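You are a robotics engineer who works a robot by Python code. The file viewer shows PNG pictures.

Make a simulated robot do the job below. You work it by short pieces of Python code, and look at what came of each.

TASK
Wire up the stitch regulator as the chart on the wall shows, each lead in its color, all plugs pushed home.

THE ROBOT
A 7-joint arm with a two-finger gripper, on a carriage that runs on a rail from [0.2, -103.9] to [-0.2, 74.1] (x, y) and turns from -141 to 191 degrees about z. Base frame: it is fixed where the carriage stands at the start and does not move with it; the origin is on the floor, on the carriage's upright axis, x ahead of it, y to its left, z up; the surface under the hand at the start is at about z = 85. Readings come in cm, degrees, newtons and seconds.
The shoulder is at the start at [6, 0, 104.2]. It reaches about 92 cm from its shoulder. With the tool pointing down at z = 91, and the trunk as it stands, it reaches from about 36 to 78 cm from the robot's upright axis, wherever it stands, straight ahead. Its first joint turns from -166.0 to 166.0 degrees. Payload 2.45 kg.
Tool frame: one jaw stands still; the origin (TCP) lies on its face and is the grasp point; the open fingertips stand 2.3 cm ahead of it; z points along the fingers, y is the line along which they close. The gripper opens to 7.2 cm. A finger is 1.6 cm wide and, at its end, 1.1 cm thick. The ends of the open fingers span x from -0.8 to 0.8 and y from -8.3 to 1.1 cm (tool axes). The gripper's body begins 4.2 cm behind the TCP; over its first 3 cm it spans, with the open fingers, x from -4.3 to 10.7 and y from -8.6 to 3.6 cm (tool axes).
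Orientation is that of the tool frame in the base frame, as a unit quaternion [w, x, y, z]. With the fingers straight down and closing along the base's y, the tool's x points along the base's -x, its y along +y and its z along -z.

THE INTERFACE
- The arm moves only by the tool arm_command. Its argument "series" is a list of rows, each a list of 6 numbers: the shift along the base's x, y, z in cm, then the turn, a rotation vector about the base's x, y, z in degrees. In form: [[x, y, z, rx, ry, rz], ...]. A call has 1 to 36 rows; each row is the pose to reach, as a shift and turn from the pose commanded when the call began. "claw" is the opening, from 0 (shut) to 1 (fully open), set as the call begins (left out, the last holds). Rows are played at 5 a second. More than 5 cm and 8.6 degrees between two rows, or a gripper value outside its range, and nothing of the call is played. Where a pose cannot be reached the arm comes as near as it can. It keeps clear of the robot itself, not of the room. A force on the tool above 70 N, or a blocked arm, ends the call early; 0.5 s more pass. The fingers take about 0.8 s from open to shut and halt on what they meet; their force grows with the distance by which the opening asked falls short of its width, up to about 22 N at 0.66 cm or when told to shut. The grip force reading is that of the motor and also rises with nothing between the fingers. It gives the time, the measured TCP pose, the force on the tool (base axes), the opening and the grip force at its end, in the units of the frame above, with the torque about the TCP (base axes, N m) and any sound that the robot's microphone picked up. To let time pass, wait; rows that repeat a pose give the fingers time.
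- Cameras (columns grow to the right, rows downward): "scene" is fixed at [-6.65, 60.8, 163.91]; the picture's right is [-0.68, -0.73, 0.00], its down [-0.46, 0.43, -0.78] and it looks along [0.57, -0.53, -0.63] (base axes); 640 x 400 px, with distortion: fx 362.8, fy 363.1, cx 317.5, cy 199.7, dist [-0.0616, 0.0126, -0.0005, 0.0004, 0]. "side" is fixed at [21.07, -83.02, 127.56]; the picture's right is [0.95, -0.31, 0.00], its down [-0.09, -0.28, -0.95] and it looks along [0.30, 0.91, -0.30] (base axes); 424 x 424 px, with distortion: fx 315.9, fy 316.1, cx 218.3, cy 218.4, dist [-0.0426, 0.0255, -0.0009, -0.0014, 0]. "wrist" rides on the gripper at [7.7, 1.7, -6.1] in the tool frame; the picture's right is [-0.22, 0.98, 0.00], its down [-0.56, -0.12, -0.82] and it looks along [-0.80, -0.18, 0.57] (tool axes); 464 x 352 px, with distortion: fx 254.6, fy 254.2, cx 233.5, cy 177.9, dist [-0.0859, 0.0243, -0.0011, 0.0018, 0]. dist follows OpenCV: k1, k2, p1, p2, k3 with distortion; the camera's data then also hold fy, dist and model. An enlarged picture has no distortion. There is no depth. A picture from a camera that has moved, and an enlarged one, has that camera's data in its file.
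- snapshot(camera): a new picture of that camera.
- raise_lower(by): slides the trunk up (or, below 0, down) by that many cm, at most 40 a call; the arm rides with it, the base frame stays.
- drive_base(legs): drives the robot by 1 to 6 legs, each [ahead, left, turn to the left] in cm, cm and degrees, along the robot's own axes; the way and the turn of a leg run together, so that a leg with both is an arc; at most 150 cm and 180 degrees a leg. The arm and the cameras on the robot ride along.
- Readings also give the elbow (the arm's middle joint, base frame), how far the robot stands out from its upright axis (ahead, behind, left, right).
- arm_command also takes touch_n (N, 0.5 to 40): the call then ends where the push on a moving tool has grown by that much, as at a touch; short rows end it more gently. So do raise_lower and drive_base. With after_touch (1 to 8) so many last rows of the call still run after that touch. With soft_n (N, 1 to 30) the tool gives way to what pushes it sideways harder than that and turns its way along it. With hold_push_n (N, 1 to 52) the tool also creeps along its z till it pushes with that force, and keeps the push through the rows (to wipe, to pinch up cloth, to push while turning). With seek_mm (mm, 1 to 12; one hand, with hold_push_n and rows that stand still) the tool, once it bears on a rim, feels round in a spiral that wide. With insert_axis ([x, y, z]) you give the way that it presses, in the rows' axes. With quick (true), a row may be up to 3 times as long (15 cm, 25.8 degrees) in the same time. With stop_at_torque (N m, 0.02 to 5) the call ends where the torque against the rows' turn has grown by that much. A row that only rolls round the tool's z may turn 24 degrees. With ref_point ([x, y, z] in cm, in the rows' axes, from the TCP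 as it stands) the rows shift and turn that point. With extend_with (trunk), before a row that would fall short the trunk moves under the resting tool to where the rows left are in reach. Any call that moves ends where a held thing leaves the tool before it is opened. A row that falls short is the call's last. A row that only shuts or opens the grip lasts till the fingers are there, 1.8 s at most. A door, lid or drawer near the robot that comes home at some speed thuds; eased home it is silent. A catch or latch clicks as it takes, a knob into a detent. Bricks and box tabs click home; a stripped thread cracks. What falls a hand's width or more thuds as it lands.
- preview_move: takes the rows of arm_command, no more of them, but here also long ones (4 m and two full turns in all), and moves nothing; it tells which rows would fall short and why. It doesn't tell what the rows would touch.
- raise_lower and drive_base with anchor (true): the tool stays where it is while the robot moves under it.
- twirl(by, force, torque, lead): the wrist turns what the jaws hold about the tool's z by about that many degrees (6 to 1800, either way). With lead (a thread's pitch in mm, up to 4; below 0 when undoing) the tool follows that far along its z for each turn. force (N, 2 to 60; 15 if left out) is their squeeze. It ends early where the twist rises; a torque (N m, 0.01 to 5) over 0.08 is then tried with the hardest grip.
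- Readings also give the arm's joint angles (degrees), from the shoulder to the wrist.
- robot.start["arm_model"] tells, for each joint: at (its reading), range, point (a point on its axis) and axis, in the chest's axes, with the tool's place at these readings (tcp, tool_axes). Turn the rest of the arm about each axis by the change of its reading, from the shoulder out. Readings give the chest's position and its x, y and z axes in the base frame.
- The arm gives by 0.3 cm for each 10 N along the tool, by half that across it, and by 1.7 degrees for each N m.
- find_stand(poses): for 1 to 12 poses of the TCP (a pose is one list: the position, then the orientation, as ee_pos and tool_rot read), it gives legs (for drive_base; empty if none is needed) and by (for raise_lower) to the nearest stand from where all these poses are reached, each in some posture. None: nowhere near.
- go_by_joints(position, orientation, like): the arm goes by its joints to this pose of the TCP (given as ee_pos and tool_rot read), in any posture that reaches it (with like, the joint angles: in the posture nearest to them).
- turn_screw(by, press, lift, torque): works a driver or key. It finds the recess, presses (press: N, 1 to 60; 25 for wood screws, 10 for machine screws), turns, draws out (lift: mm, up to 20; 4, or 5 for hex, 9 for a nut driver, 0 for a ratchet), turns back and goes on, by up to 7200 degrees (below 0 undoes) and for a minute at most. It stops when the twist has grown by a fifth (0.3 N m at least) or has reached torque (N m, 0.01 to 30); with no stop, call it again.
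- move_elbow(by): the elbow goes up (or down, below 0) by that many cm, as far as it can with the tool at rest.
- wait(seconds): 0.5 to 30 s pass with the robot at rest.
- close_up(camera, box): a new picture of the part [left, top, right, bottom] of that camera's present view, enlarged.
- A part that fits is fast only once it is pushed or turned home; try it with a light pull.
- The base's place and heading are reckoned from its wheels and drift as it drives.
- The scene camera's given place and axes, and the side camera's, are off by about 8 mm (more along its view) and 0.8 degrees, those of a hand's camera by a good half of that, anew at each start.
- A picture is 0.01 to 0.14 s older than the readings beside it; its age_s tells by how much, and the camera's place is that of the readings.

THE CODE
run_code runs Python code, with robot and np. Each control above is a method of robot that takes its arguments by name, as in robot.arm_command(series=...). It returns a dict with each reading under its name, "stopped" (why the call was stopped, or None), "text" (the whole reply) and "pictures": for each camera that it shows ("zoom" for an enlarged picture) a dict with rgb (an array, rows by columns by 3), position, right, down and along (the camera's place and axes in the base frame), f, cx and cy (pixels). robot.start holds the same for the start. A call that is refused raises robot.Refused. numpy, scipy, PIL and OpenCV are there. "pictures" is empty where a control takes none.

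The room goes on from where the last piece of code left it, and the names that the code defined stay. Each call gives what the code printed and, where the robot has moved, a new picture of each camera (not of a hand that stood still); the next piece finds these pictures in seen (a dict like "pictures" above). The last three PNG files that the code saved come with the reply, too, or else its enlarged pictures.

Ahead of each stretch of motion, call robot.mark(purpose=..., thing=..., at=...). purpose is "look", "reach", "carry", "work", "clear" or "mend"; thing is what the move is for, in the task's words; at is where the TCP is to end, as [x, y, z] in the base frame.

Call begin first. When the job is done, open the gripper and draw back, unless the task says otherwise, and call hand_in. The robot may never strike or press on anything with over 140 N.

Request:
begin()

```text
The code runs in /workdir/runs/start0.
clock: 0.0
ee_pos: [37.75, -13.78, 119.06]
tool_rot: [0.0, 0.0, 1.0, 0.001]
wrist_force: [-0.4, -0.5, 0.1]
wrist_torque: [0.02, -0.03, -0.01]
finger_gap: 7.19
grasp_force: 0.1
joint angles: [26.0, -1.3, 2.6, 111.7, -23.6, 82.5, -47.2]
elbow: [8.78, -0.89, 145.36]
trunk travel left (down, up): [-52.5, 6.5]
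robot x, y, heading: [-0.06, 0.08, 0.1]
stands out: [44.2, 22.8, 95.1, 124.9]
chest position: [0.06, -0.01, 104.12]
chest axes: [[1.0, 0.0, 0.0], [0.0, 1.0, 0.0], [0.0, 0.0, 1.0]]
at 0 s; pictures: scene, wrist, side
```

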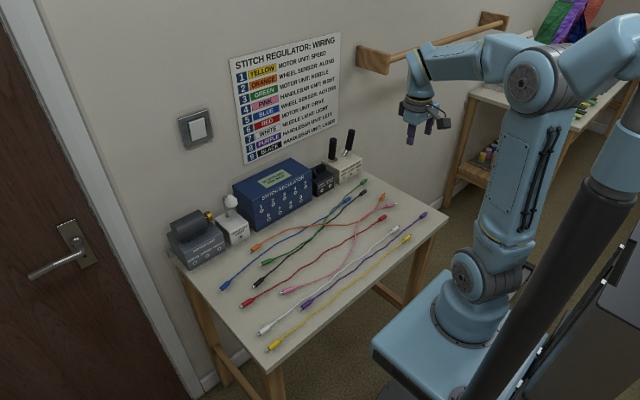

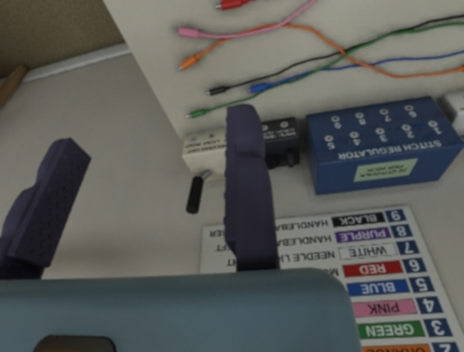

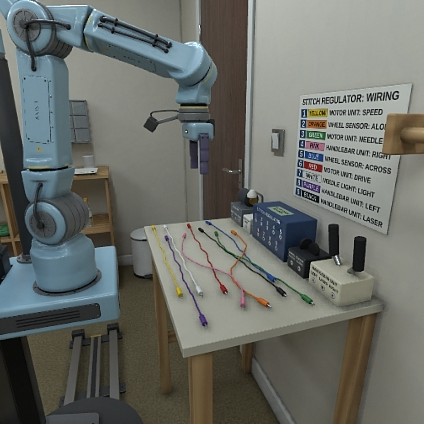

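```python
from PIL import Image
import cv2
print(robot.start.keys())
print(robot.start['arm_model'])
def save(p,name,scale=1):
    im=Image.fromarray(p['rgb'])
    if scale!=1: im=im.resize((int(im.width*scale),int(im.height*scale)),Image.LANCZOS)
    im.save(name)
def meta(p): return {k:v for k,v in p.items() if k!='rgb'}
for k,p in robot.start['pictures'].items(): print(k,meta(p))
r=robot.close_up(camera='scene',box=[220,25,350,170]); print(r['text']); z=r['pictures']['zoom']; print(z['rgb'].shape, meta(z)); save(z,'a.png')
r=robot.close_up(camera='scene',box=[160,180,270,280]); z1=r['pictures']['zoom']; save(z1,'b.png')
r=robot.close_up(camera='scene',box=[225,120,375,240]); z2=r['pictures']['zoom']; save(z2,'c.png')
```

```text
dict_keys(['stopped', 'text', 'clock', 'ee_pos', 'tool_rot', 'wrist_force', 'wrist_torque', 'finger_gap', 'grasp_force', 'joint angles', 'elbow', 'trunk travel left (down, up)', 'robot x, y, heading', 'stands out', 'chest position', 'chest axes', 'pictures', 'arm_model'])
{'at': [26.05, -1.34, 2.57, 111.7, -23.63, 82.5, -47.19], 'range': [[-164.0, 164.0], [-84.0, 118.0], [-147.0, 147.0], [2.0, 147.0], [-164.0, 164.0], [-164.0, 164.0], [-172.0, 172.0]], 'point': [[6.0, 0.0, -16.84], [6.0, 0.0, 0.0], [5.74, 0.13, 12.17], [8.66, -1.11, 40.67], [18.8, -5.51, 40.65], [37.75, -13.75, 32.98], [37.75, -13.75, 25.98]], 'axis': [[0.0, 0.0, -1.0], [0.4391, 0.8984, 0.0], [-0.021, 0.0103, 0.9997], [0.3984, 0.9172, -0.0011], [0.8598, -0.3738, -0.348], [0.6352, 0.5885, -0.5002], [0.0, -0.0001, -1.0]], 'slides': [False, False, False, False, False, False, False], 'tcp': [37.75, -13.75, 14.82], 'tool_axes': [[-1.0, -0.0001, 0.0], [-0.0001, 1.0, -0.0001], [0.0, -0.0001, -1.0]]}
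scene {'position': array([ -6.65,  60.8 , 163.91]), 'right': array([-0.6798, -0.7334,  0.    ]), 'down': array([-0.4587,  0.4252, -0.7803]), 'along': array([ 0.5722, -0.5304, -0.6255]), 'f': 362.8, 'cx': 317.5, 'cy': 199.7, 'fy': 363.1, 'dist': array([-0.0616,  0.0126, -0.0005,  0.0004,  0.    ]), 'model': 'radial', 'age_s': 0.105}
wrist {'position': array([ 29.93, -11.99, 125.21]), 'right': array([2.174e-01, 9.761e-01, 4.000e-04]), 'down': array([ 0.5603, -0.1252,  0.8188]), 'along': array([ 0.7992, -0.1778, -0.5741]), 'f': 254.6, 'cx': 233.5, 'cy': 177.9, 'fy': 254.2, 'dist': array([-0.0859,  0.0243, -0.0011,  0.0018,  0.    ]), 'model': 'radial', 'age_s': 0.111}
side {'position': array([ 21.07, -83.02, 127.56]), 'right': array([ 0.9491, -0.3149,  0.    ]), 'down': array([-0.0942, -0.2839, -0.9542]), 'along': array([ 0.3005,  0.9057, -0.2991]), 'f': 315.9, 'cx': 218.3, 'cy': 218.4, 'fy': 316.1, 'dist': array([-0.0426,  0.0255, -0.0009, -0.0014,  0.    ]), 'model': 'radial', 'age_s': 0.109}
2.68 times; it has an f, cx and cy of its own
(397, 640, 3) {'position': array([ -6.65,  60.8 , 163.91]), 'right': array([-0.6798, -0.7334,  0.    ]), 'down': array([-0.4587,  0.4252, -0.7803]), 'along': array([ 0.5722, -0.5304, -0.6255]), 'f': 972.7, 'cx': 409.0, 'cy': 476.2, 'age_s': 0.105}
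at 0 s; pictures: a.png, b.png, c.png
```

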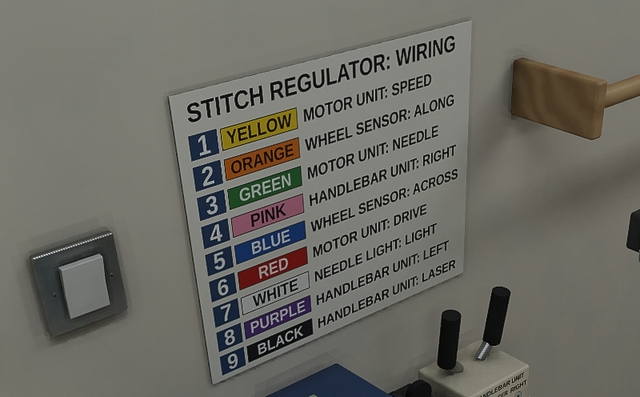

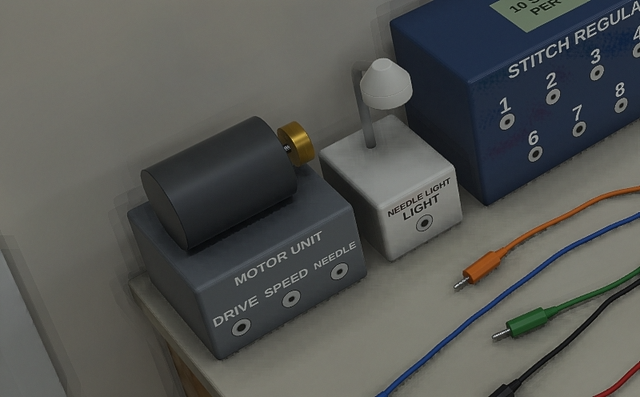

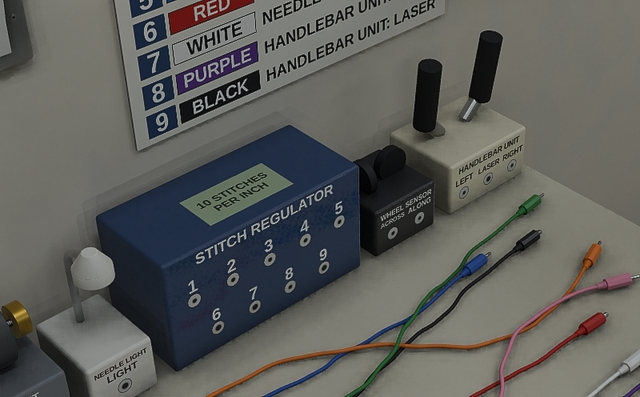

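```python
Z={}
def cu(cam,box,name):
    r=robot.close_up(camera=cam,box=box); z=r['pictures']['zoom']; Z[name]=z; save(z,name+'.png'); print(name,r['text'],z['rgb'].shape,z['f'],z['cx'],z['cy']); return z
cu('scene',[200,160,450,370],'s_all')
cu('side',[140,190,400,350],'d_all')
cu('side',[220,170,390,320],'d_box')
```

```text
s_all 1.86 times; it has an f, cx and cy of its own (397, 640, 3) 673.0 305.7 74.1
d_all 1.61 times; it has an f, cx and cy of its own (424, 424, 3) 507.2 126.5 127.3
d_box 2.45 times; it has an f, cx and cy of its own (424, 424, 3) 774.8 -4.3 145.2
at 0 s; pictures: s_all.png, d_all.png, d_box.png
```

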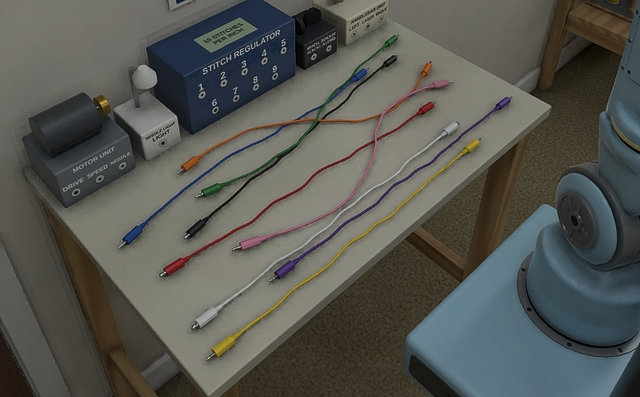

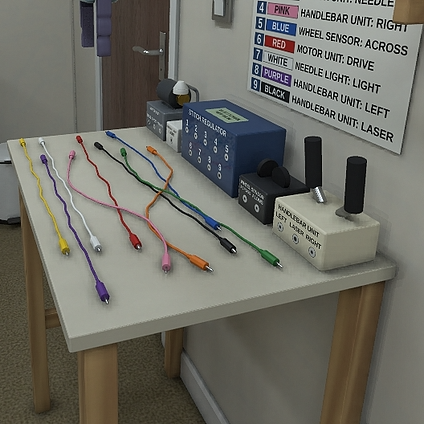

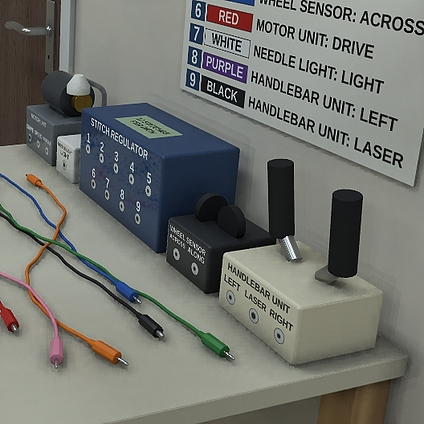

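```python
cu('scene',[165,205,271,271],'s1')
cu('scene',[225,165,331,231],'s2')
cu('scene',[290,150,396,216],'s3')
```

```text
s1 5.92 times; it has an f, cx and cy of its own (397, 640, 3) 2149.5 915.9 -31.5
s2 5.99 times; it has an f, cx and cy of its own (397, 640, 3) 2174.9 557.8 208.5
s3 6.00 times; it has an f, cx and cy of its own (397, 640, 3) 2177.8 166.1 298.8
at 0 s; pictures: s1.png, s2.png, s3.png
```

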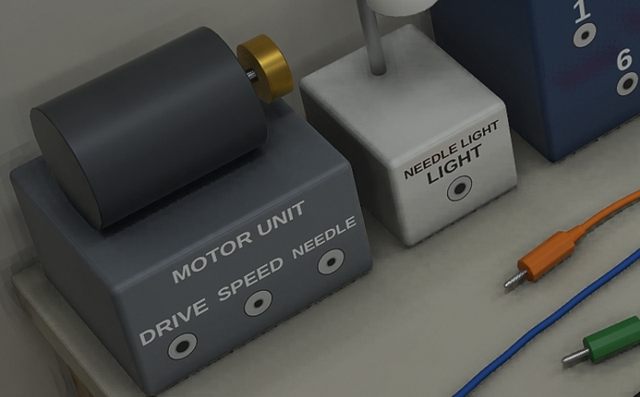

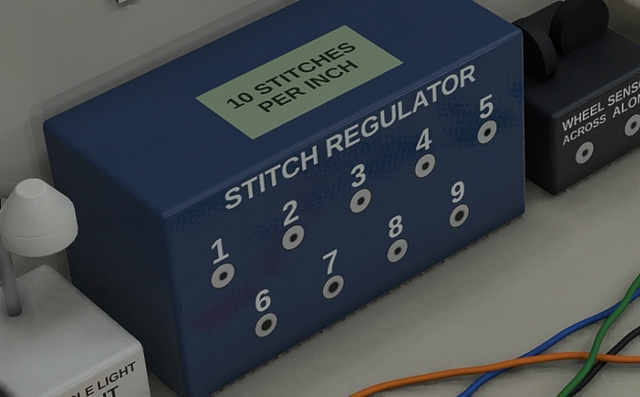

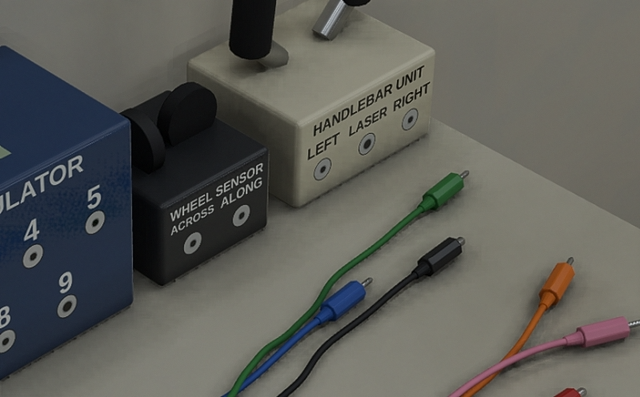

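```python
cu('side',[222,185,292,255],'d1')
cu('side',[280,235,350,305],'d2')
cu('side',[250,255,320,325],'d3')
```

```text
d1 6.04 times; it has an f, cx and cy of its own (424, 424, 3) 1906.8 -22.6 201.9
d2 5.94 times; it has an f, cx and cy of its own (424, 424, 3) 1877.4 -367.8 -97.8
d3 5.97 times; it has an f, cx and cy of its own (424, 424, 3) 1886.3 -189.9 -218.7
at 0 s; pictures: d1.png, d2.png, d3.png
```

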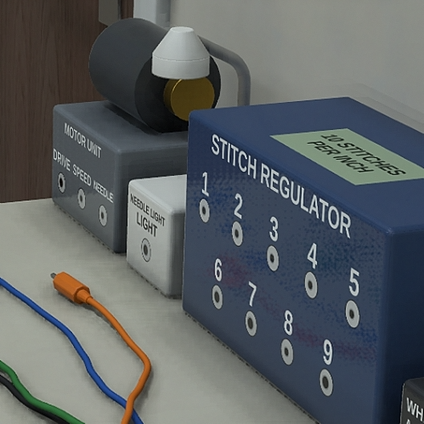

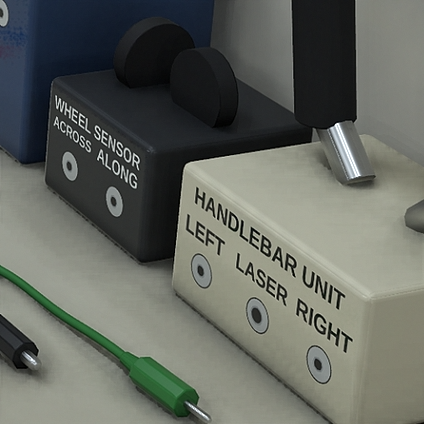

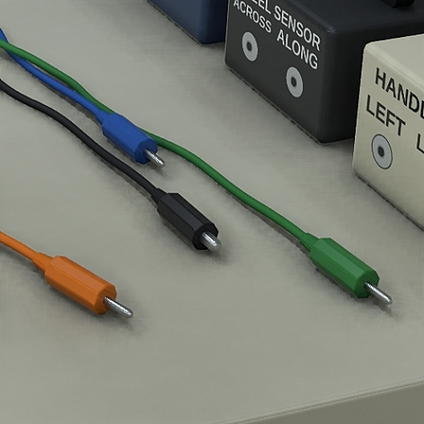

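```python
cu('wrist',[290,70,464,200],'w1')
cu('wrist',[160,0,320,200],'w2')
cu('scene',[205,235,325,360],'s4')
```

```text
w1 2.46 times; it has an f, cx and cy of its own (354, 464, 3) 627.0 -139.7 289.4
w2 1.70 times; it has an f, cx and cy of its own (354, 464, 3) 432.7 220.9 316.3
s4 3.10 times; it has an f, cx and cy of its own (397, 640, 3) 1125.8 486.0 -109.7
at 0 s; pictures: w1.png, w2.png, s4.png
```

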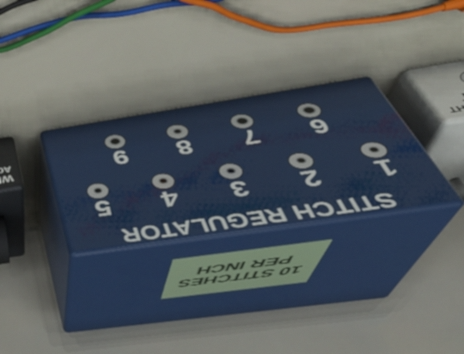

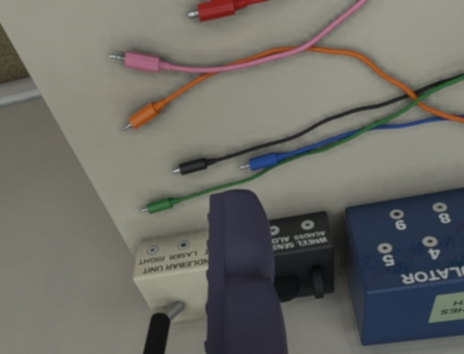

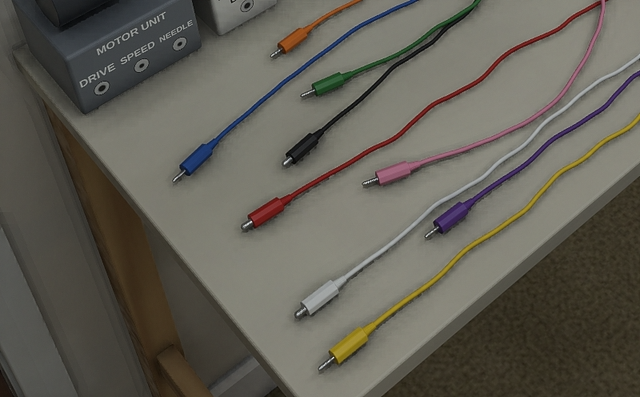

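```python
def ray(p,u,v):
    f=p['f']; fy=p.get('fy',f)
    if 'dist' in p and p['dist'] is not None:
        K=np.array([[f,0,p['cx']],[0,fy,p['cy']],[0,0,1.]])
        x,y=cv2.undistortPointsIter(np.array([[[u,v]]],float),K,np.array(p['dist'],float),None,None,(3,50,1e-9))[0,0]
    else: x,y=(u-p['cx'])/f,(v-p['cy'])/fy
    d=np.array(p['right'])*x+np.array(p['down'])*y+np.array(p['along'])
    return np.array(p['position'],float),d/np.linalg.norm(d)
def proj(p,X):
    X=np.atleast_2d(np.array(X,float)); d=X-np.array(p['position'])
    x=d@np.array(p['right']);y=d@np.array(p['down']);z=d@np.array(p['along'])
    x=x/z;y=y/z
    if 'dist' in p and p['dist'] is not None:
        k1,k2,p1,p2,k3=p['dist']; r2=x*x+y*y; s=1+k1*r2+k2*r2*r2+k3*r2**3
        x,y=x*s+2*p1*x*y+p2*(r2+2*x*x), y*s+p1*(r2+2*y*y)+2*p2*x*y
    o=np.c_[p['cx']+p['f']*x,p['cy']+p.get('fy',p['f'])*y]
    return o if len(o)>1 else o[0]
def tri(rays):
    A=np.zeros((3,3));b=np.zeros(3)
    for o,d in rays:
        M=np.eye(3)-np.outer(d,d);A+=M;b+=M@o
    X=np.linalg.solve(A,b)
    return X,[round(float(np.linalg.norm(np.cross(X-o,d))),2) for o,d in rays]
def onz(p,u,v,z):
    o,d=ray(p,u,v); return o+d*(z-o[2])/d[2]
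np.set_printoptions(precision=2,suppress=True,linewidth=160)
obs={
'DRIVE':[('s1',183,346),('d1',61.5,183)],
'SPEED':[('s1',258,302),('d1',81,198)],
'NEEDLE':[('s1',331,261),('d1',103,215)],
'LIGHT':[('s1',459,188),('d1',146,249)],
'1':[('s2',223,275),('d1',204,210),('w1',373,150)],
'2':[('s2',293,237),('d1',237,233),('w1',301,161)],
'3':[('s2',360,201),('d1',273,258),('w1',231,171)],
'4':[('s2',425,165),('d1',311,285),('w1',163,181)],
'5':[('s2',487,132),('d1',352,314),('w1',98,191)],
'6':[('s2',266,324),('d1',217,297),('w1',308,110)],
'7':[('s2',333,286),('d1',251,323),('w1',242,121)],
'8':[('s2',397,250),('d1',287,351),('w1',177,132)],
'9':[('s2',459,215),('d1',326,382),('w1',115,142)],
'ACROSS':[('s3',193,243),('d2',70,166),('w2',307,225)],
'ALONG':[('s3',241,215),('d2',114,202),('w2',274,231)],
'LEFT':[('s3',322,169),('d2',201,271)],
'LASER':[('s3',367,144),('d2',257,315),('w2',183,245)],
'RIGHT':[('s3',410,119),('d2',318,364),('w2',153,250)],
}
for k,o in obs.items():
    X,e=tri([ray(Z[n],u,v) for n,u,v in o]); X2,e2=tri([ray(Z[n],u,v) for n,u,v in o[:2]]); print(k,X,e,X2,e2)
```

```text
DRIVE [67.52 39.86 87.13] [0.96, 0.96] [67.52 39.86 87.13] [0.96, 0.96]
SPEED [67.49 35.89 87.19] [0.93, 0.93] [67.49 35.89 87.19] [0.93, 0.93]
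NEEDLE [67.53 31.87 87.15] [0.94, 0.94] [67.53 31.87 87.15] [0.94, 0.94]
LIGHT [67.53 24.41 87.14] [0.91, 0.91] [67.53 24.41 87.14] [0.91, 0.91]
1 [67.35 16.02 92.39] [0.71, 1.01, 0.39] [67.54 15.82 92.41] [0.84, 0.84]
2 [67.4  11.52 92.36] [0.71, 0.98, 0.35] [67.55 11.32 92.38] [0.83, 0.83]
3 [67.45  7.   92.29] [0.71, 0.97, 0.33] [67.58  6.82 92.33] [0.83, 0.83]
4 [67.46  2.42 92.27] [0.67, 0.92, 0.3] [67.57  2.28 92.33] [0.79, 0.79]
5 [67.48 -2.11 92.24] [0.68, 0.88, 0.22] [67.56 -2.2  92.3 ] [0.78, 0.78]
6 [67.35 13.75 87.63] [0.66, 1.02, 0.41] [67.54 13.6  87.68] [0.83, 0.83]
7 [67.38  9.24 87.61] [0.66, 1.0, 0.39] [67.55  9.08 87.67] [0.82, 0.82]
8 [67.42  4.7  87.59] [0.67, 0.97, 0.32] [67.55  4.6  87.66] [0.82, 0.82]
9 [67.43  0.16 87.56] [0.66, 0.93, 0.29] [67.55  0.07 87.64] [0.79, 0.79]
ACROSS [67.47 -9.74 86.86] [0.65, 0.9, 0.26] [67.57 -9.7  86.95] [0.77, 0.77]
ALONG [ 67.51 -13.72  86.85] [0.63, 0.82, 0.19] [ 67.59 -13.69  86.92] [0.72, 0.72]
LEFT [ 67.6  -20.69  86.89] [0.7, 0.7] [ 67.6  -20.69  86.89] [0.7, 0.7]
LASER [ 67.44 -24.92  86.86] [0.65, 0.82, 0.33] [ 67.58 -24.7   86.89] [0.71, 0.71]
RIGHT [ 67.44 -28.91  86.87] [0.62, 0.78, 0.31] [ 67.58 -28.71  86.88] [0.68, 0.68]
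at 0 s; pictures: none, as the robot has not moved
```

```python
cu('side',[135,80,235,185],'g1')
cu('scene',[375,75,481,150],'g2')
cu('wrist',[0,0,464,352],'w0')
```

```text
g1 4.00 times; it has an f, cx and cy of its own (424, 424, 3) 1264.6 345.9 557.5
g2 5.15 times; it has an f, cx and cy of its own (397, 640, 3) 1868.7 -257.2 653.2
w0 0.92 times; it has an f, cx and cy of its own (354, 464, 3) 235.1 235.0 178.3
at 0 s; pictures: g1.png, g2.png, w0.png
```

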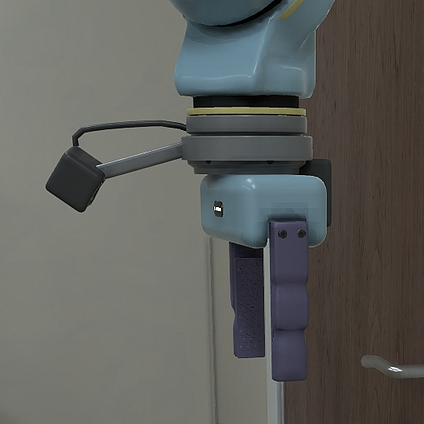

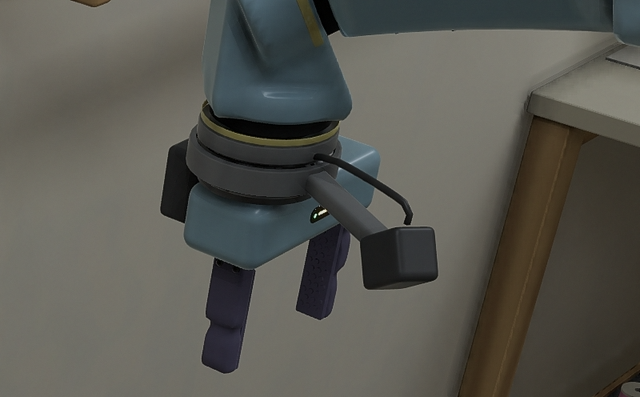

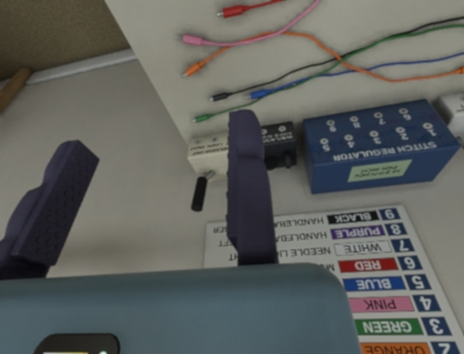

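```python
from scipy.spatial.transform import Rotation as Rot
def ony(p,u,v,y):
    o,d=ray(p,u,v); return o+d*(y-o[1])/d[1]
def onx(p,u,v,x):
    o,d=ray(p,u,v); return o+d*(x-o[0])/d[0]
T0=np.array([37.75,-13.78,119.06])
for nm,(u,v,y) in dict(c1=(47,190,-12.5),c2=(84,212,-12.5),c3=(105,175,-12.5),c4=(72,146,-12.5),ftipm=(290,380,-22),ftipf=(249,357,-13.5),mot=(331,222,-15.5),mot2=(331,160,-15.5),bodyf=(327,243,-22.3),bodyb=(235,243,-22.3),ring=(313,150,-13.8),ringb=(183,150,-13.8),wr=(315,70,-13.8)).items():
    print(nm,ony(Z['g1'],u,v,y)-T0)
# box corners
print('reg top front L',tri([ray(Z['s2'],165,215),ray(Z['d1'],191,113)]))
print('reg top front R',tri([ray(Z['s2'],523,33),ray(Z['d1'],392,233)]))
print('reg bot front L',tri([ray(Z['s2'],186,397),ray(Z['d1'],183,311)]))
print('hb top front L',tri([ray(Z['s3'],298,124),ray(Z['d2'],184,164)]))
print('hb top front R',tri([ray(Z['s3'],435,50),ray(Z['d2'],367,298)]))
print('hb bot front L',tri([ray(Z['s3'],298,207),ray(Z['d2'],173,290)]))
print('green tip',tri([ray(Z['s3'],467,174),ray(Z['d3'],390,301)]))
print('black tip',tri([ray(Z['s3'],463,241),ray(Z['d3'],216,245)]))
print('blue tip',tri([ray(Z['s3'],370,280),ray(Z['d3'],162,163)]))
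print('orange tip',tri([ray(Z['s3'],572,259),ray(Z['d3'],131,315)]))
def topdown(p,z,x0=28,x1=80,y0=-40,y1=50,s=14):
    ys=np.arange(y1,y0,-1/s); xs=np.arange(x1,x0,-1/s)
    YY,XX=np.meshgrid(ys,xs); P=np.c_[XX.ravel(),YY.ravel(),np.full(XX.size,z)]
    uv=proj(p,P).astype(np.float32)
    im=cv2.remap(p['rgb'],uv[:,0].reshape(XX.shape),uv[:,1].reshape(XX.shape),cv2.INTER_CUBIC)
    return im
def grid(im,x0,x1,y0,y1,s,step=5):
    im=im.copy()
    for x in range(int(np.ceil(x0/step)*step),int(x1)+1,step):
        v=int((x1-x)*s); cv2.line(im,(0,v),(12,v),(255,255,0),1); cv2.putText(im,str(x),(14,v+4),0,0.4,(255,255,0),1)
    for y in range(int(np.ceil(y0/step)*step),int(y1)+1,step):
        u=int((y1-y)*s); cv2.line(im,(u,0),(u,12),(255,255,0),1); cv2.putText(im,str(y),(u-8,24),0,0.4,(255,255,0),1)
    return im
def mosaic(tiles,z,x0=28,x1=80,y0=-40,y1=50,s=14):
    ys=np.arange(y1,y0,-1/s); xs=np.arange(x1,x0,-1/s)
    YY,XX=np.meshgrid(ys,xs); P=np.c_[XX.ravel(),YY.ravel(),np.full(XX.size,z)]
    out=np.zeros(XX.shape+(3,),np.uint8)
    for p in tiles:
        uv=proj(p,P).astype(np.float32); U=uv[:,0].reshape(XX.shape);V=uv[:,1].reshape(XX.shape)
        h,w=p['rgb'].shape[:2]; m=(U>2)&(U<w-3)&(V>2)&(V<h-3)
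        im=cv2.remap(p['rgb'],U,V,cv2.INTER_CUBIC); out[m]=im[m]
    return out
def scene_tiles():
    t=[]
    for (l,tp) in [(160,150),(260,130),(340,160),(160,220),(270,210),(200,280),(300,270)]:
        t.append(robot.close_up(camera='scene',box=[l,tp,l+128,tp+80])['pictures']['zoom'])
    return t
tiles=[Z['s_all']]+scene_tiles()
Image.fromarray(grid(mosaic(tiles,85.2),28,80,-40,50,14)).save('top.png')
```

```text
c1 [-9.81  1.28  7.05]
c2 [-7.96  1.28  5.92]
c3 [-6.74  1.28  7.8 ]
c4 [-8.37  1.28  9.25]
ftipm [ 0.6  -8.22 -2.  ]
ftipf [ 0.63  0.28 -2.04]
mot [ 4.87 -1.72  5.35]
mot2 [ 4.88 -1.72  8.56]
bodyf [ 2.49 -8.52  4.68]
bodyb [-2.12 -8.52  4.76]
ring [ 4.4  -0.02  9.08]
ringb [-2.77 -0.02  9.06]
wr [ 4.54 -0.02 13.15]
reg top front L (array([67.74, 18.5 , 97.69]), [0.83, 0.83])
reg top front R (array([67.76, -5.17, 97.52]), [0.83, 0.83])
reg bot front L (array([67.89, 18.7 , 85.11]), [0.59, 0.59])
hb top front L (array([ 67.77, -18.58,  91.08]), [0.67, 0.67])
hb top front R (array([ 67.72, -30.84,  91.  ]), [0.62, 0.62])
hb bot front L (array([ 67.67, -18.74,  84.92]), [0.7, 0.7])
green tip (array([ 62.65, -28.65,  85.26]), [0.74, 0.74])
black tip (array([ 58.12, -23.01,  85.41]), [0.73, 0.73])
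blue tip (array([ 59.33, -16.16,  85.41]), [0.74, 0.74])
orange tip (array([ 52.5 , -26.35,  85.38]), [0.67, 0.67])
at 0 s; pictures: top.png
```

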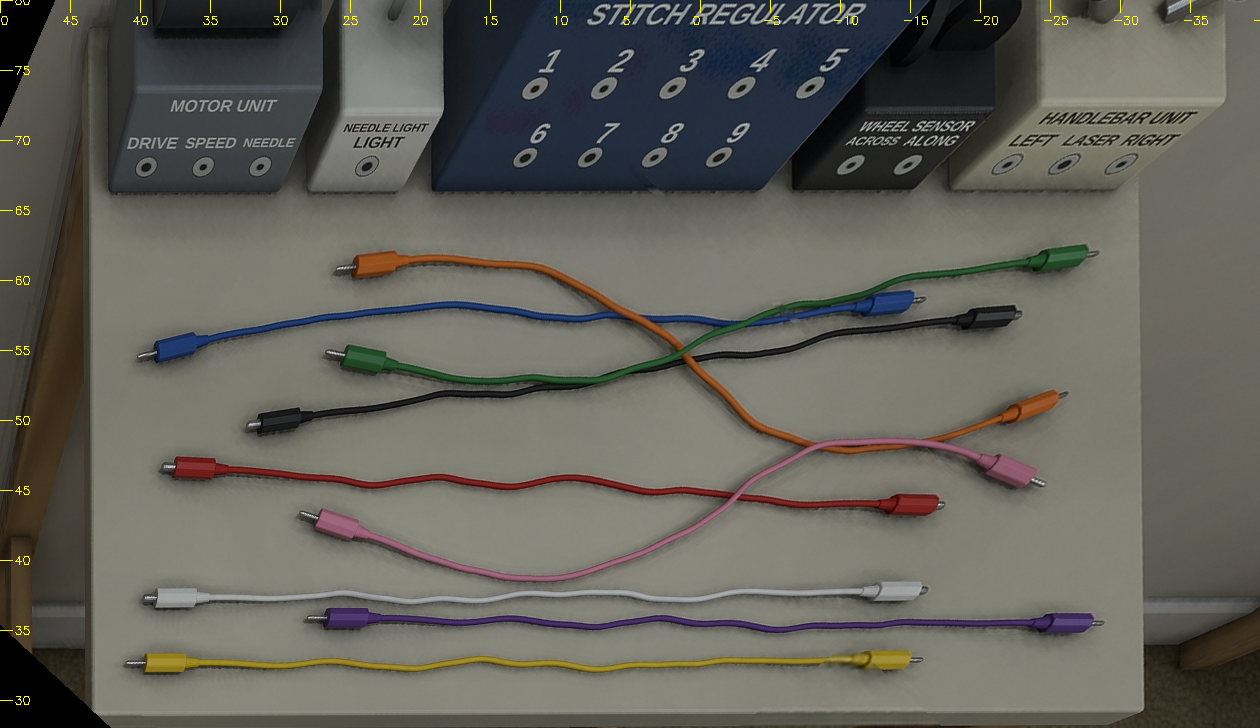

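```python
from scipy import ndimage as ndi
from scipy.optimize import least_squares, minimize
S={k:tri([ray(Z[n],u,v) for n,u,v in o[:2]])[0] for k,o in obs.items()}
def zoom_at(cam,uv,half=None):
    W,H={'scene':(640,400),'side':(424,424),'wrist':(464,352)}[cam]
    hw=(W/12 if half is None else half); hh=hw*H/W
    u=min(max(uv[0],hw),W-hw); v=min(max(uv[1],hh),H-hh)
    return robot.close_up(camera=cam,box=[float(u-hw),float(v-hh),float(u+hw),float(v+hh)])['pictures']['zoom']
def rect_x(p,X,half=1.3,s=40):
    a=np.arange(-half,half+1e-6,1/s); YY,ZZ=np.meshgrid(X[1]-a,X[2]-a)
    uv=proj(p,np.c_[np.full(YY.size,X[0]),YY.ravel(),ZZ.ravel()]).astype(np.float32)
    return cv2.remap(p['rgb'],uv[:,0].reshape(YY.shape),uv[:,1].reshape(YY.shape),cv2.INTER_CUBIC)
ims=[]
for k,o in obs.items():
    row=[]
    for n,u,v in o:
        X=onx(Z[n],u,v,67.5); row.append(rect_x(Z[n],X))
    while len(row)<3: row.append(np.zeros_like(row[0]))
    ims.append(np.vstack(row))
Image.fromarray(np.vstack([np.hstack(ims[:9]),np.hstack(ims[9:])])).save('a.png')
P0=robot.start['pictures']
z=zoom_at('wrist',(370,122),45); save(z,'b.png',2); Z['w3']=z
z=zoom_at('wrist',(205,50),45); save(z,'c.png',2); Z['w4']=z
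```

```text
at 0 s; pictures: a.png, b.png, c.png
```

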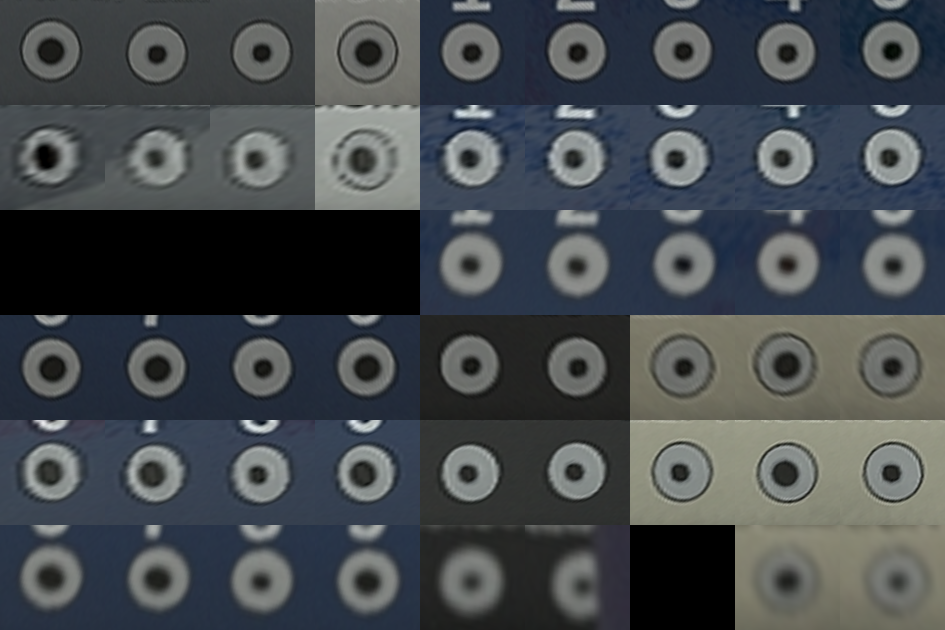

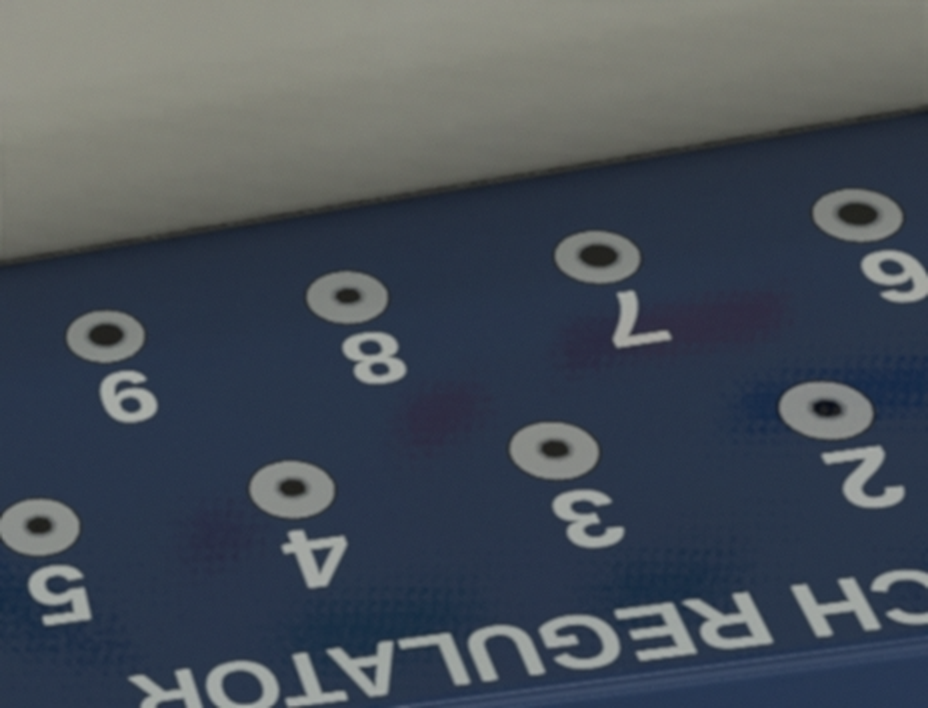

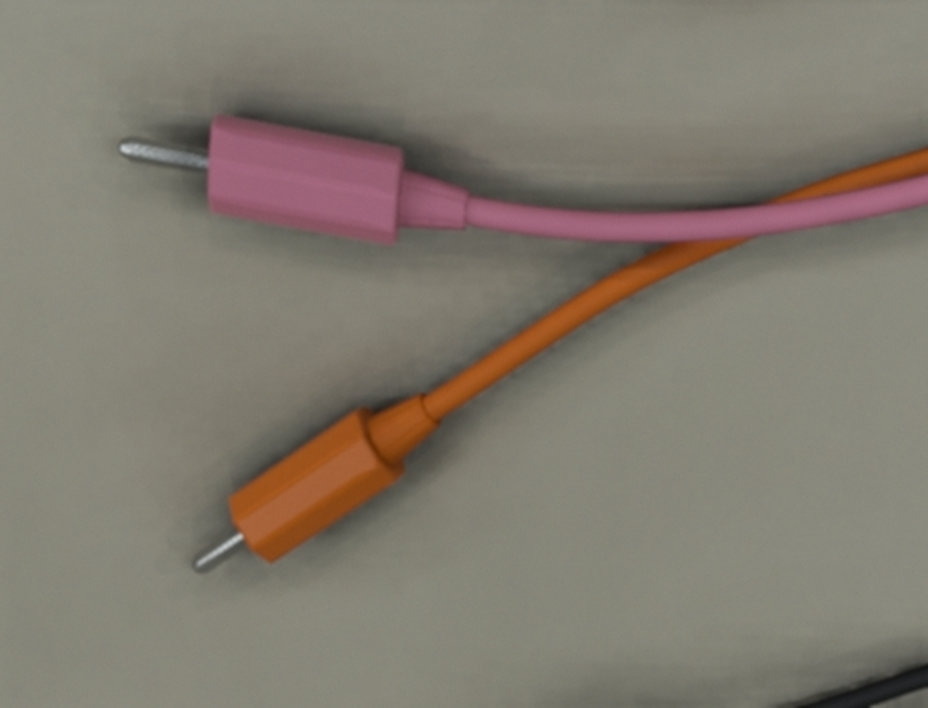

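```python
def sock_center(p,X,search=0.3,rmax=0.92):
    g=p['rgb'].astype(np.float32).mean(2)
    rr=np.arange(0.0,rmax,0.03); aa=np.linspace(0,2*np.pi,48,endpoint=False)
    RR,AA=np.meshgrid(rr,aa,indexing='ij'); dy=RR*np.cos(AA); dz=RR*np.sin(AA)
    def cost(c):
        uv=proj(p,np.c_[np.full(dy.size,X[0]),X[1]+c[0]+dy.ravel(),X[2]+c[1]+dz.ravel()])
        v=ndi.map_coordinates(g,[uv[:,1],uv[:,0]],order=1,mode='nearest').reshape(RR.shape)
        return v.var(1).mean()/(v.var()+1e-6)
    gs=np.arange(-search,search+1e-6,0.075)
    best=min(((cost((a,b)),a,b) for a in gs for b in gs))
    r=minimize(cost,best[1:],method='Nelder-Mead',options=dict(xatol=1e-3,fatol=1e-5,initial_simplex=np.array([best[1:],[best[1]+.04,best[2]],[best[1],best[2]+.04]])))
    return proj(p,[X[0],X[1]+r.x[0],X[2]+r.x[1]]),r.fun
OBS=[]  # (name, cam, picture-meta, uv, sigma_px)
def pm(p): return {k:v for k,v in p.items() if k!='rgb'}
camof={'s':'scene','d':'side','w':'wrist'}
for k,o in obs.items():
    for n,u,v in o:
        cam=camof[n[0]]
        X=onx(Z[n],u,v,67.5)
        if cam=='wrist':
            if k=='ALONG': continue
            p=zoom_at('wrist',proj(P0['wrist'],X))
        else: p=Z[n]
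        uv,c=sock_center(p,X)
        OBS.append((k,cam,pm(p),uv,0.5 if cam!='side' else 0.7)); print(k,cam,round(c,3),end=' | ')
def corr(p,d):
    # d: 3 shift + 3 rotvec(deg) in camera axes
    B=np.c_[p['right'],p['down'],p['along']]; 
    U,_,Vt=np.linalg.svd(B); B=U@Vt
    B2=B@Rot.from_rotvec(np.radians(d[3:6])).as_matrix()
    q=dict(p); q['position']=np.array(p['position'])+B@d[:3]; q['right'],q['down'],q['along']=B2.T
    return q
CAL={'scene':np.zeros(6),'side':np.zeros(6),'wrist':np.zeros(6)}
PTS={k:v.copy() for k,v in S.items()}
SK=list(S.keys())
EXTRA=[]
def bundle(verbose=True):
    names=sorted({o[0] for o in OBS}); idx={n:i for i,n in enumerate(names)}
    x0=np.r_[CAL['scene'],CAL['side'],CAL['wrist'],np.concatenate([PTS[n] for n in names])]
    groups={}
    for o in OBS: groups.setdefault(id(o[2]),[]).append(o)
    def res(x,split=False):
        c={'scene':x[:6],'side':x[6:12],'wrist':x[12:18]}; P=x[18:].reshape(-1,3); r=[]; per=[]
        for g in groups.values():
            q=corr(g[0][2],c[g[0][1]]); uv=np.atleast_2d(proj(q,[P[idx[o[0]]] for o in g]))
            for o,w in zip(g,uv): r+=list((w-o[3])/o[4]); per.append((o[0],o[1],w-o[3]))
        r+=list(x[:6]/[.6,.6,1,.6,.6,.6])+list(x[6:12]/[.6,.6,1,.6,.6,.6])+list(x[12:18]/[.3,.3,.45,.35,.35,.35])
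        G=lambda n:P[idx[n]]
        for row,sp in ((['DRIVE','SPEED','NEEDLE'],4),(['1','2','3','4','5'],4.5),(['6','7','8','9'],4.5),(['ACROSS','ALONG'],4),(['LEFT','LASER','RIGHT'],4)):
            for a,b in zip(row,row[1:]):
                d=G(a)-G(b); r+=[d[2]/0.01,(d[1]-sp)/0.03]
        for a in ['LIGHT','ACROSS','LEFT']: r.append((G(a)[2]-G('DRIVE')[2])/0.02)
        # one upright plane
        xs=np.array([G(n)[0] for n in SK]); ys=np.array([G(n)[1] for n in SK]); A=np.c_[ys,np.ones(len(ys))]
        r+=list((xs-A@np.linalg.lstsq(A,xs,rcond=None)[0])/0.02)
        for f in EXTRA: r+=list(f(c,G))
        return per if split else np.array(r)
    s=least_squares(res,x0,loss='soft_l1',f_scale=2)
    x=s.x; CAL['scene'],CAL['side'],CAL['wrist']=x[:6],x[6:12],x[12:18]
    for n in names: PTS[n]=x[18:].reshape(-1,3)[idx[n]]
    cov=np.linalg.inv(s.jac.T@s.jac); sd=np.sqrt(np.diag(cov))
    if verbose:
        print('\ncost',s.cost,len(s.fun))
        for i,c in enumerate(CAL): print(c,CAL[c],sd[6*i:6*i+6])
        for n in SK+[n for n in names if n not in SK]: print(n,PTS[n],sd[18:].reshape(-1,3)[idx[n]])
    return res(x,True)
per=bundle()
for cam in CAL: print(cam,np.sqrt(np.mean([p[2]**2 for p in per if p[1]==cam],0)))
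```

```text
DRIVE scene 0.016 | DRIVE side 0.062 | SPEED scene 0.022 | SPEED side 0.097 | NEEDLE scene 0.021 | NEEDLE side 0.083 | LIGHT scene 0.024 | LIGHT side 0.06 | 1 scene 0.021 | 1 side 0.061 | 1 wrist 0.019 | 2 scene 0.021 | 2 side 0.067 | 2 wrist 0.027 | 3 scene 0.019 | 3 side 0.077 | 3 wrist 0.017 | 4 scene 0.026 | 4 side 0.072 | 4 wrist 0.019 | 5 scene 0.02 | 5 side 0.059 | 5 wrist 0.016 | 6 scene 0.025 | 6 side 0.052 | 6 wrist 0.015 | 7 scene 0.019 | 7 side 0.066 | 7 wrist 0.02 | 8 scene 0.025 | 8 side 0.072 | 8 wrist 0.024 | 9 scene 0.028 | 9 side 0.072 | 9 wrist 0.019 | ACROSS scene 0.03 | ACROSS side 0.052 | ACROSS wrist 0.015 | ALONG scene 0.024 | ALONG side 0.057 | LEFT scene 0.026 | LEFT side 0.065 | LASER scene 0.033 | LASER side 0.062 | LASER wrist 0.013 | RIGHT scene 0.035 | RIGHT side 0.071 | RIGHT wrist 0.014 | 
cost 2.3929152659770985 159
scene [ 0.13 -0.12 -0.32  0.31  0.07  0.1 ] [0.45 0.4  0.47 0.19 0.21 0.23]
side [-0.54 -0.29 -0.18 -0.36 -0.35 -0.13] [0.46 0.37 0.45 0.13 0.23 0.27]
wrist [ 0.01 -0.01  0.45 -0.15  0.07 -0.  ] [0.27 0.26 0.4  0.24 0.21 0.17]
DRIVE [66.62 39.65 87.46] [0.44 0.35 0.37]
SPEED [66.64 35.65 87.46] [0.43 0.35 0.37]
NEEDLE [66.65 31.66 87.46] [0.42 0.35 0.37]
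LIGHT [66.68 24.18 87.46] [0.4  0.34 0.37]
1 [66.72 15.68 92.77] [0.39 0.34 0.36]
2 [66.73 11.18 92.77] [0.38 0.33 0.36]
3 [66.75  6.68 92.77] [0.38 0.33 0.36]
4 [66.77  2.18 92.77] [0.37 0.33 0.36]
5 [66.79 -2.31 92.77] [0.37 0.33 0.36]
6 [66.72 13.43 88.07] [0.39 0.34 0.37]
7 [66.74  8.92 88.07] [0.38 0.33 0.37]
8 [66.75  4.42 88.07] [0.38 0.33 0.37]
9 [66.77 -0.08 88.07] [0.37 0.33 0.37]
ACROSS [66.82 -9.82 87.46] [0.37 0.33 0.37]
ALONG [ 66.83 -13.83  87.46] [0.37 0.33 0.37]
LEFT [ 66.86 -20.84  87.46] [0.37 0.34 0.37]
LASER [ 66.87 -24.84  87.46] [0.38 0.34 0.37]
RIGHT [ 66.89 -28.84  87.46] [0.38 0.34 0.37]
scene [0.05 0.03]
side [0.05 0.09]
wrist [0.05 0.07]
at 0 s; pictures: 038_zoom.png, 039_zoom.png, 040_zoom.png
```

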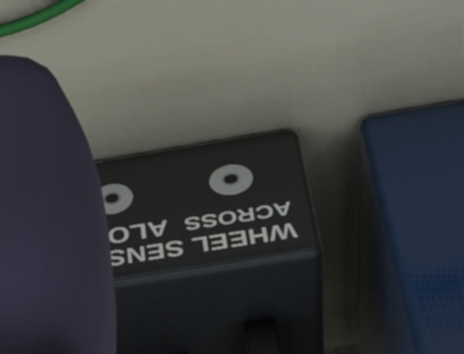

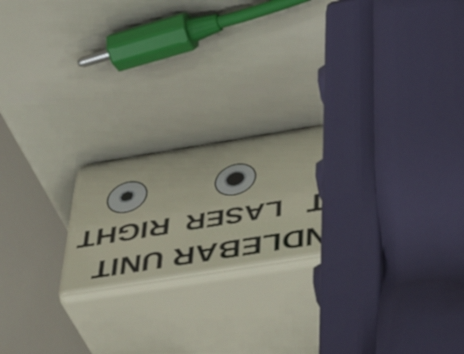

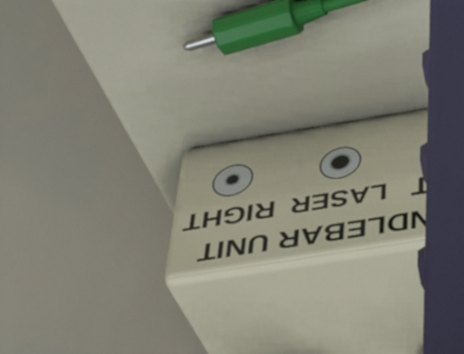

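```python
def C(p,cam): return corr(p,CAL[cam])
print('green tip',tri([ray(C(Z['s3'],'scene'),467,174),ray(C(Z['d3'],'side'),390,301)]))
print('black tip',tri([ray(C(Z['s3'],'scene'),463,241),ray(C(Z['d3'],'side'),216,245)]))
print('orange tip',tri([ray(C(Z['s3'],'scene'),572,259),ray(C(Z['d3'],'side'),131,315),ray(C(Z['w4'],'wrist'),98,284)]))
def plug_axes(h,pitch=0):
    a=np.array([np.cos(np.radians(h))*np.cos(np.radians(pitch)),np.sin(np.radians(h))*np.cos(np.radians(pitch)),np.sin(np.radians(pitch))])
    l=np.array([-np.sin(np.radians(h)),np.cos(np.radians(h)),0]); return a,l,np.cross(a,l)
def prism(c,h,L,D,pitch=0,roll=0,s0=None):
    a,l,u=plug_axes(h,pitch); an=np.radians(22.5+45*np.arange(8)+roll); R=D/2/np.cos(np.radians(22.5))
    ring=np.outer(np.cos(an),l)*R+np.outer(np.sin(an),u)*R
    return np.vstack([c+a*L/2+ring,c-a*L/2+ring])
from scipy.spatial import ConvexHull
def lab(p):
    if '_lab' not in p:
        l=cv2.cvtColor(p['rgb'].astype(np.float32)/255,cv2.COLOR_RGB2Lab); p['_lab']=cv2.GaussianBlur(l,(0,0),0.7)
    return p['_lab']
def edge_score(p,V,dl,wL=1.0,n=120):
    uv=proj(p,V); H=uv[ConvexHull(uv).vertices]; E=np.roll(H,-1,0)-H; ln=np.linalg.norm(E,axis=1); cs=np.r_[0,np.cumsum(ln)]
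    t=(np.arange(n)+.5)/n*cs[-1]; i=np.searchsorted(cs,t)-1; P=H[i]+E[i]*((t-cs[i])/ln[i])[:,None]; N=np.c_[E[i,1],-E[i,0]]/ln[i][:,None]
    im=lab(p); sm=lambda Q:np.stack([ndi.map_coordinates(im[...,k],[Q[:,1],Q[:,0]],order=1,mode='nearest') for k in range(3)],1)
    d=sm(P-N*dl)-sm(P+N*dl)
    return d
COLDIR={'yellow':[0.2,0,1],'orange':[0,.7,.7],'green':[-.1,-.9,.4],'pink':[0,1,-.3],'blue':[-.1,.3,-1],'red':[-.1,.9,.4],'white':[1,0,-.6],'purple':[-.1,.7,-.7],'black':[-1,0,-.6]}
def fit_plug(views,col,c,h,L=2.8,D=1.2,free=('x','y','h'),pitch=0,coarse=True):
    w=np.array(COLDIR[col],float); w/=np.linalg.norm(w)
    par=dict(x=c[0],y=c[1],z=c[2],h=h,L=L,D=D,p=pitch,r=0); sc=dict(x=.15,y=.15,z=.1,h=4,L=.1,D=.06,p=3,r=8)
    def f(v,dcm):
        q=dict(par); q.update({k:par[k]+v[i]*sc[k] for i,k in enumerate(free)})
        cc=np.array([q['x'],q['y'],q['z']]); V=prism(cc,q['h'],q['L'],q['D'],q['p'],q['r']); s=0
        for p in views:
            dl=max(1.0,dcm*p['f']/np.linalg.norm(cc-p['position']))
            d=edge_score(p,V,dl)@w; s+=np.mean(np.sign(d)*np.sqrt(np.abs(d)+4)-2*np.sign(d))
        return -s/len(views)
    v=np.zeros(len(free))
    for dcm in ((0.3,0.12,0.05) if coarse else (0.1,0.05)):
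        r=minimize(f,v,args=(dcm,),method='Nelder-Mead',options=dict(xatol=0.02,fatol=1e-4,maxfev=600,initial_simplex=np.vstack([v,v+np.eye(len(v))*(dcm*5+.2)]))); v=r.x
    q=dict(par); q.update({k:par[k]+v[i]*sc[k] for i,k in enumerate(free)}); q['score']=-r.fun
    return q
def draw_plug(p,q,size=200,half=3.2,extra=None):
    cc=np.array([q['x'],q['y'],q['z']]); uv0=proj(p,cc); hp=half*p['f']/np.linalg.norm(cc-p['position']); s=size/(2*hp)
    M=np.array([[s,0,size/2-s*uv0[0]],[0,s,size/2-s*uv0[1]]]); im=cv2.warpAffine(p['rgb'],M,(size,size),flags=cv2.INTER_CUBIC)
    uv=proj(p,prism(cc,q['h'],q['L'],q['D'],q['p'],q['r']))*s+M[:,2]; H=uv[ConvexHull(uv).vertices]
    cv2.polylines(im,[np.int32(H*16)],True,(0,255,255),1,cv2.LINE_AA,4)
    a=plug_axes(q['h'],q['p'])[0]
    for t in (q['L']/2+1.2,-q['L']/2-1.0):
        e=proj(p,cc+a*t)*s+M[:,2]; cv2.circle(im,tuple(np.int32(e*16)),24,(255,0,255),-1,cv2.LINE_AA,4)
    return im
def fq(q): return ' '.join(f'{k}={v:.2f}' for k,v in q.items())
INIT={'orange':((61.3,23.2,100),(51,-24.2,-70)),'blue':((55.3,37.5,108),(58.4,-13.6,-85)),'green':((54.4,24,80),(61.6,-26,-82)),'black':((50.1,30,100),(57.4,-20.8,-86)),
'red':((46.6,36.1,90),(44,-15.3,-90)),'pink':((42.6,26,72),(46.5,-22.3,-113)),'white':((37.3,37.3,90),(37.8,-14.3,-90)),'purple':((35.9,25.2,90),(35.5,-26.4,-90)),'yellow':((32.7,38.2,90),(32.8,-13.7,-90))}
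PL={}; ims=[]; V0={}
for col,ends in INIT.items():
    for e,(x,y,h) in zip('LR',ends):
        c=onz(C(Z['s_all'],'scene'),*proj(Z['s_all'],[x,y,85.2]),85.7)
        raw=[('scene',zoom_at('scene',proj(C(P0['scene'],'scene'),c))),('side',zoom_at('side',proj(C(P0['side'],'side'),c)))]
        uvw=proj(C(P0['wrist'],'wrist'),c)
        if 10<uvw[0]<454 and 4<uvw[1]<340: raw.append(('wrist',zoom_at('wrist',uvw)))
        V0[col+e]=raw; vs=[C(p,cm) for cm,p in raw]
        q=fit_plug(vs[:1],col,c,h)
        q=fit_plug(vs,col,[q['x'],q['y'],q['z']],q['h'],free=('x','y','z','h','L','D'))
        PL[col+e]=q; print(col,e,len(vs),fq(q)); ims.append(draw_plug(vs[0],q))
Image.fromarray(np.vstack([np.hstack(ims[i:i+6]) for i in (0,6,12)])).save('a.png')
```

```text
green tip (array([ 61.97, -28.82,  85.84]), [0.08, 0.08])
black tip (array([ 57.45, -23.23,  85.94]), [0.07, 0.07])
orange tip (array([ 51.87, -26.6 ,  85.91]), [0.04, 0.02, 0.02])
orange L 2 x=61.14 y=22.95 z=85.92 h=96.98 L=2.69 D=1.18 p=0.00 r=0.00 score=2.61
orange R 3 x=50.92 y=-24.04 z=85.95 h=-69.74 L=2.78 D=1.13 p=0.00 r=0.00 score=2.72
blue L 2 x=55.19 y=37.22 z=85.91 h=104.10 L=2.72 D=1.17 p=0.00 r=0.00 score=2.37
blue R 3 x=58.36 y=-13.78 z=85.91 h=-83.74 L=2.70 D=1.21 p=0.00 r=0.00 score=2.53
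green L 2 x=54.31 y=23.68 z=85.99 h=79.03 L=2.58 D=1.16 p=0.00 r=0.00 score=1.92
green R 3 x=61.60 y=-26.20 z=85.97 h=-82.37 L=2.74 D=1.15 p=0.00 r=0.00 score=2.04
black L 2 x=49.94 y=29.85 z=85.94 h=98.76 L=2.79 D=1.14 p=0.00 r=0.00 score=2.51
black R 3 x=57.30 y=-20.86 z=85.98 h=-84.59 L=3.09 D=1.16 p=0.00 r=0.00 score=2.03
red L 2 x=46.51 y=35.81 z=86.01 h=87.71 L=2.57 D=1.14 p=0.00 r=0.00 score=2.83
red R 3 x=43.90 y=-15.42 z=85.95 h=-91.50 L=2.76 D=1.12 p=0.00 r=0.00 score=2.50
pink L 2 x=42.50 y=25.69 z=85.96 h=71.61 L=2.61 D=1.20 p=0.00 r=0.00 score=1.88
pink R 3 x=46.32 y=-22.47 z=85.92 h=-112.45 L=2.75 D=1.19 p=0.00 r=0.00 score=2.01
white L 2 x=37.24 y=37.14 z=86.27 h=90.12 L=2.71 D=0.83 p=0.00 r=0.00 score=1.36
white R 2 x=37.66 y=-13.92 z=86.39 h=-90.26 L=2.79 D=0.83 p=0.00 r=0.00 score=1.16
purple L 2 x=35.79 y=24.96 z=86.04 h=90.02 L=2.46 D=1.12 p=0.00 r=0.00 score=2.57
purple R 2 x=35.44 y=-26.36 z=85.93 h=-90.07 L=2.85 D=1.12 p=0.00 r=0.00 score=2.77
yellow L 2 x=32.59 y=37.96 z=86.04 h=90.54 L=2.55 D=1.12 p=0.00 r=0.00 score=3.05
yellow R 2 x=32.79 y=-13.38 z=85.94 h=-89.34 L=2.81 D=1.13 p=0.00 r=0.00 score=2.94
at 0 s; pictures: a.png
```

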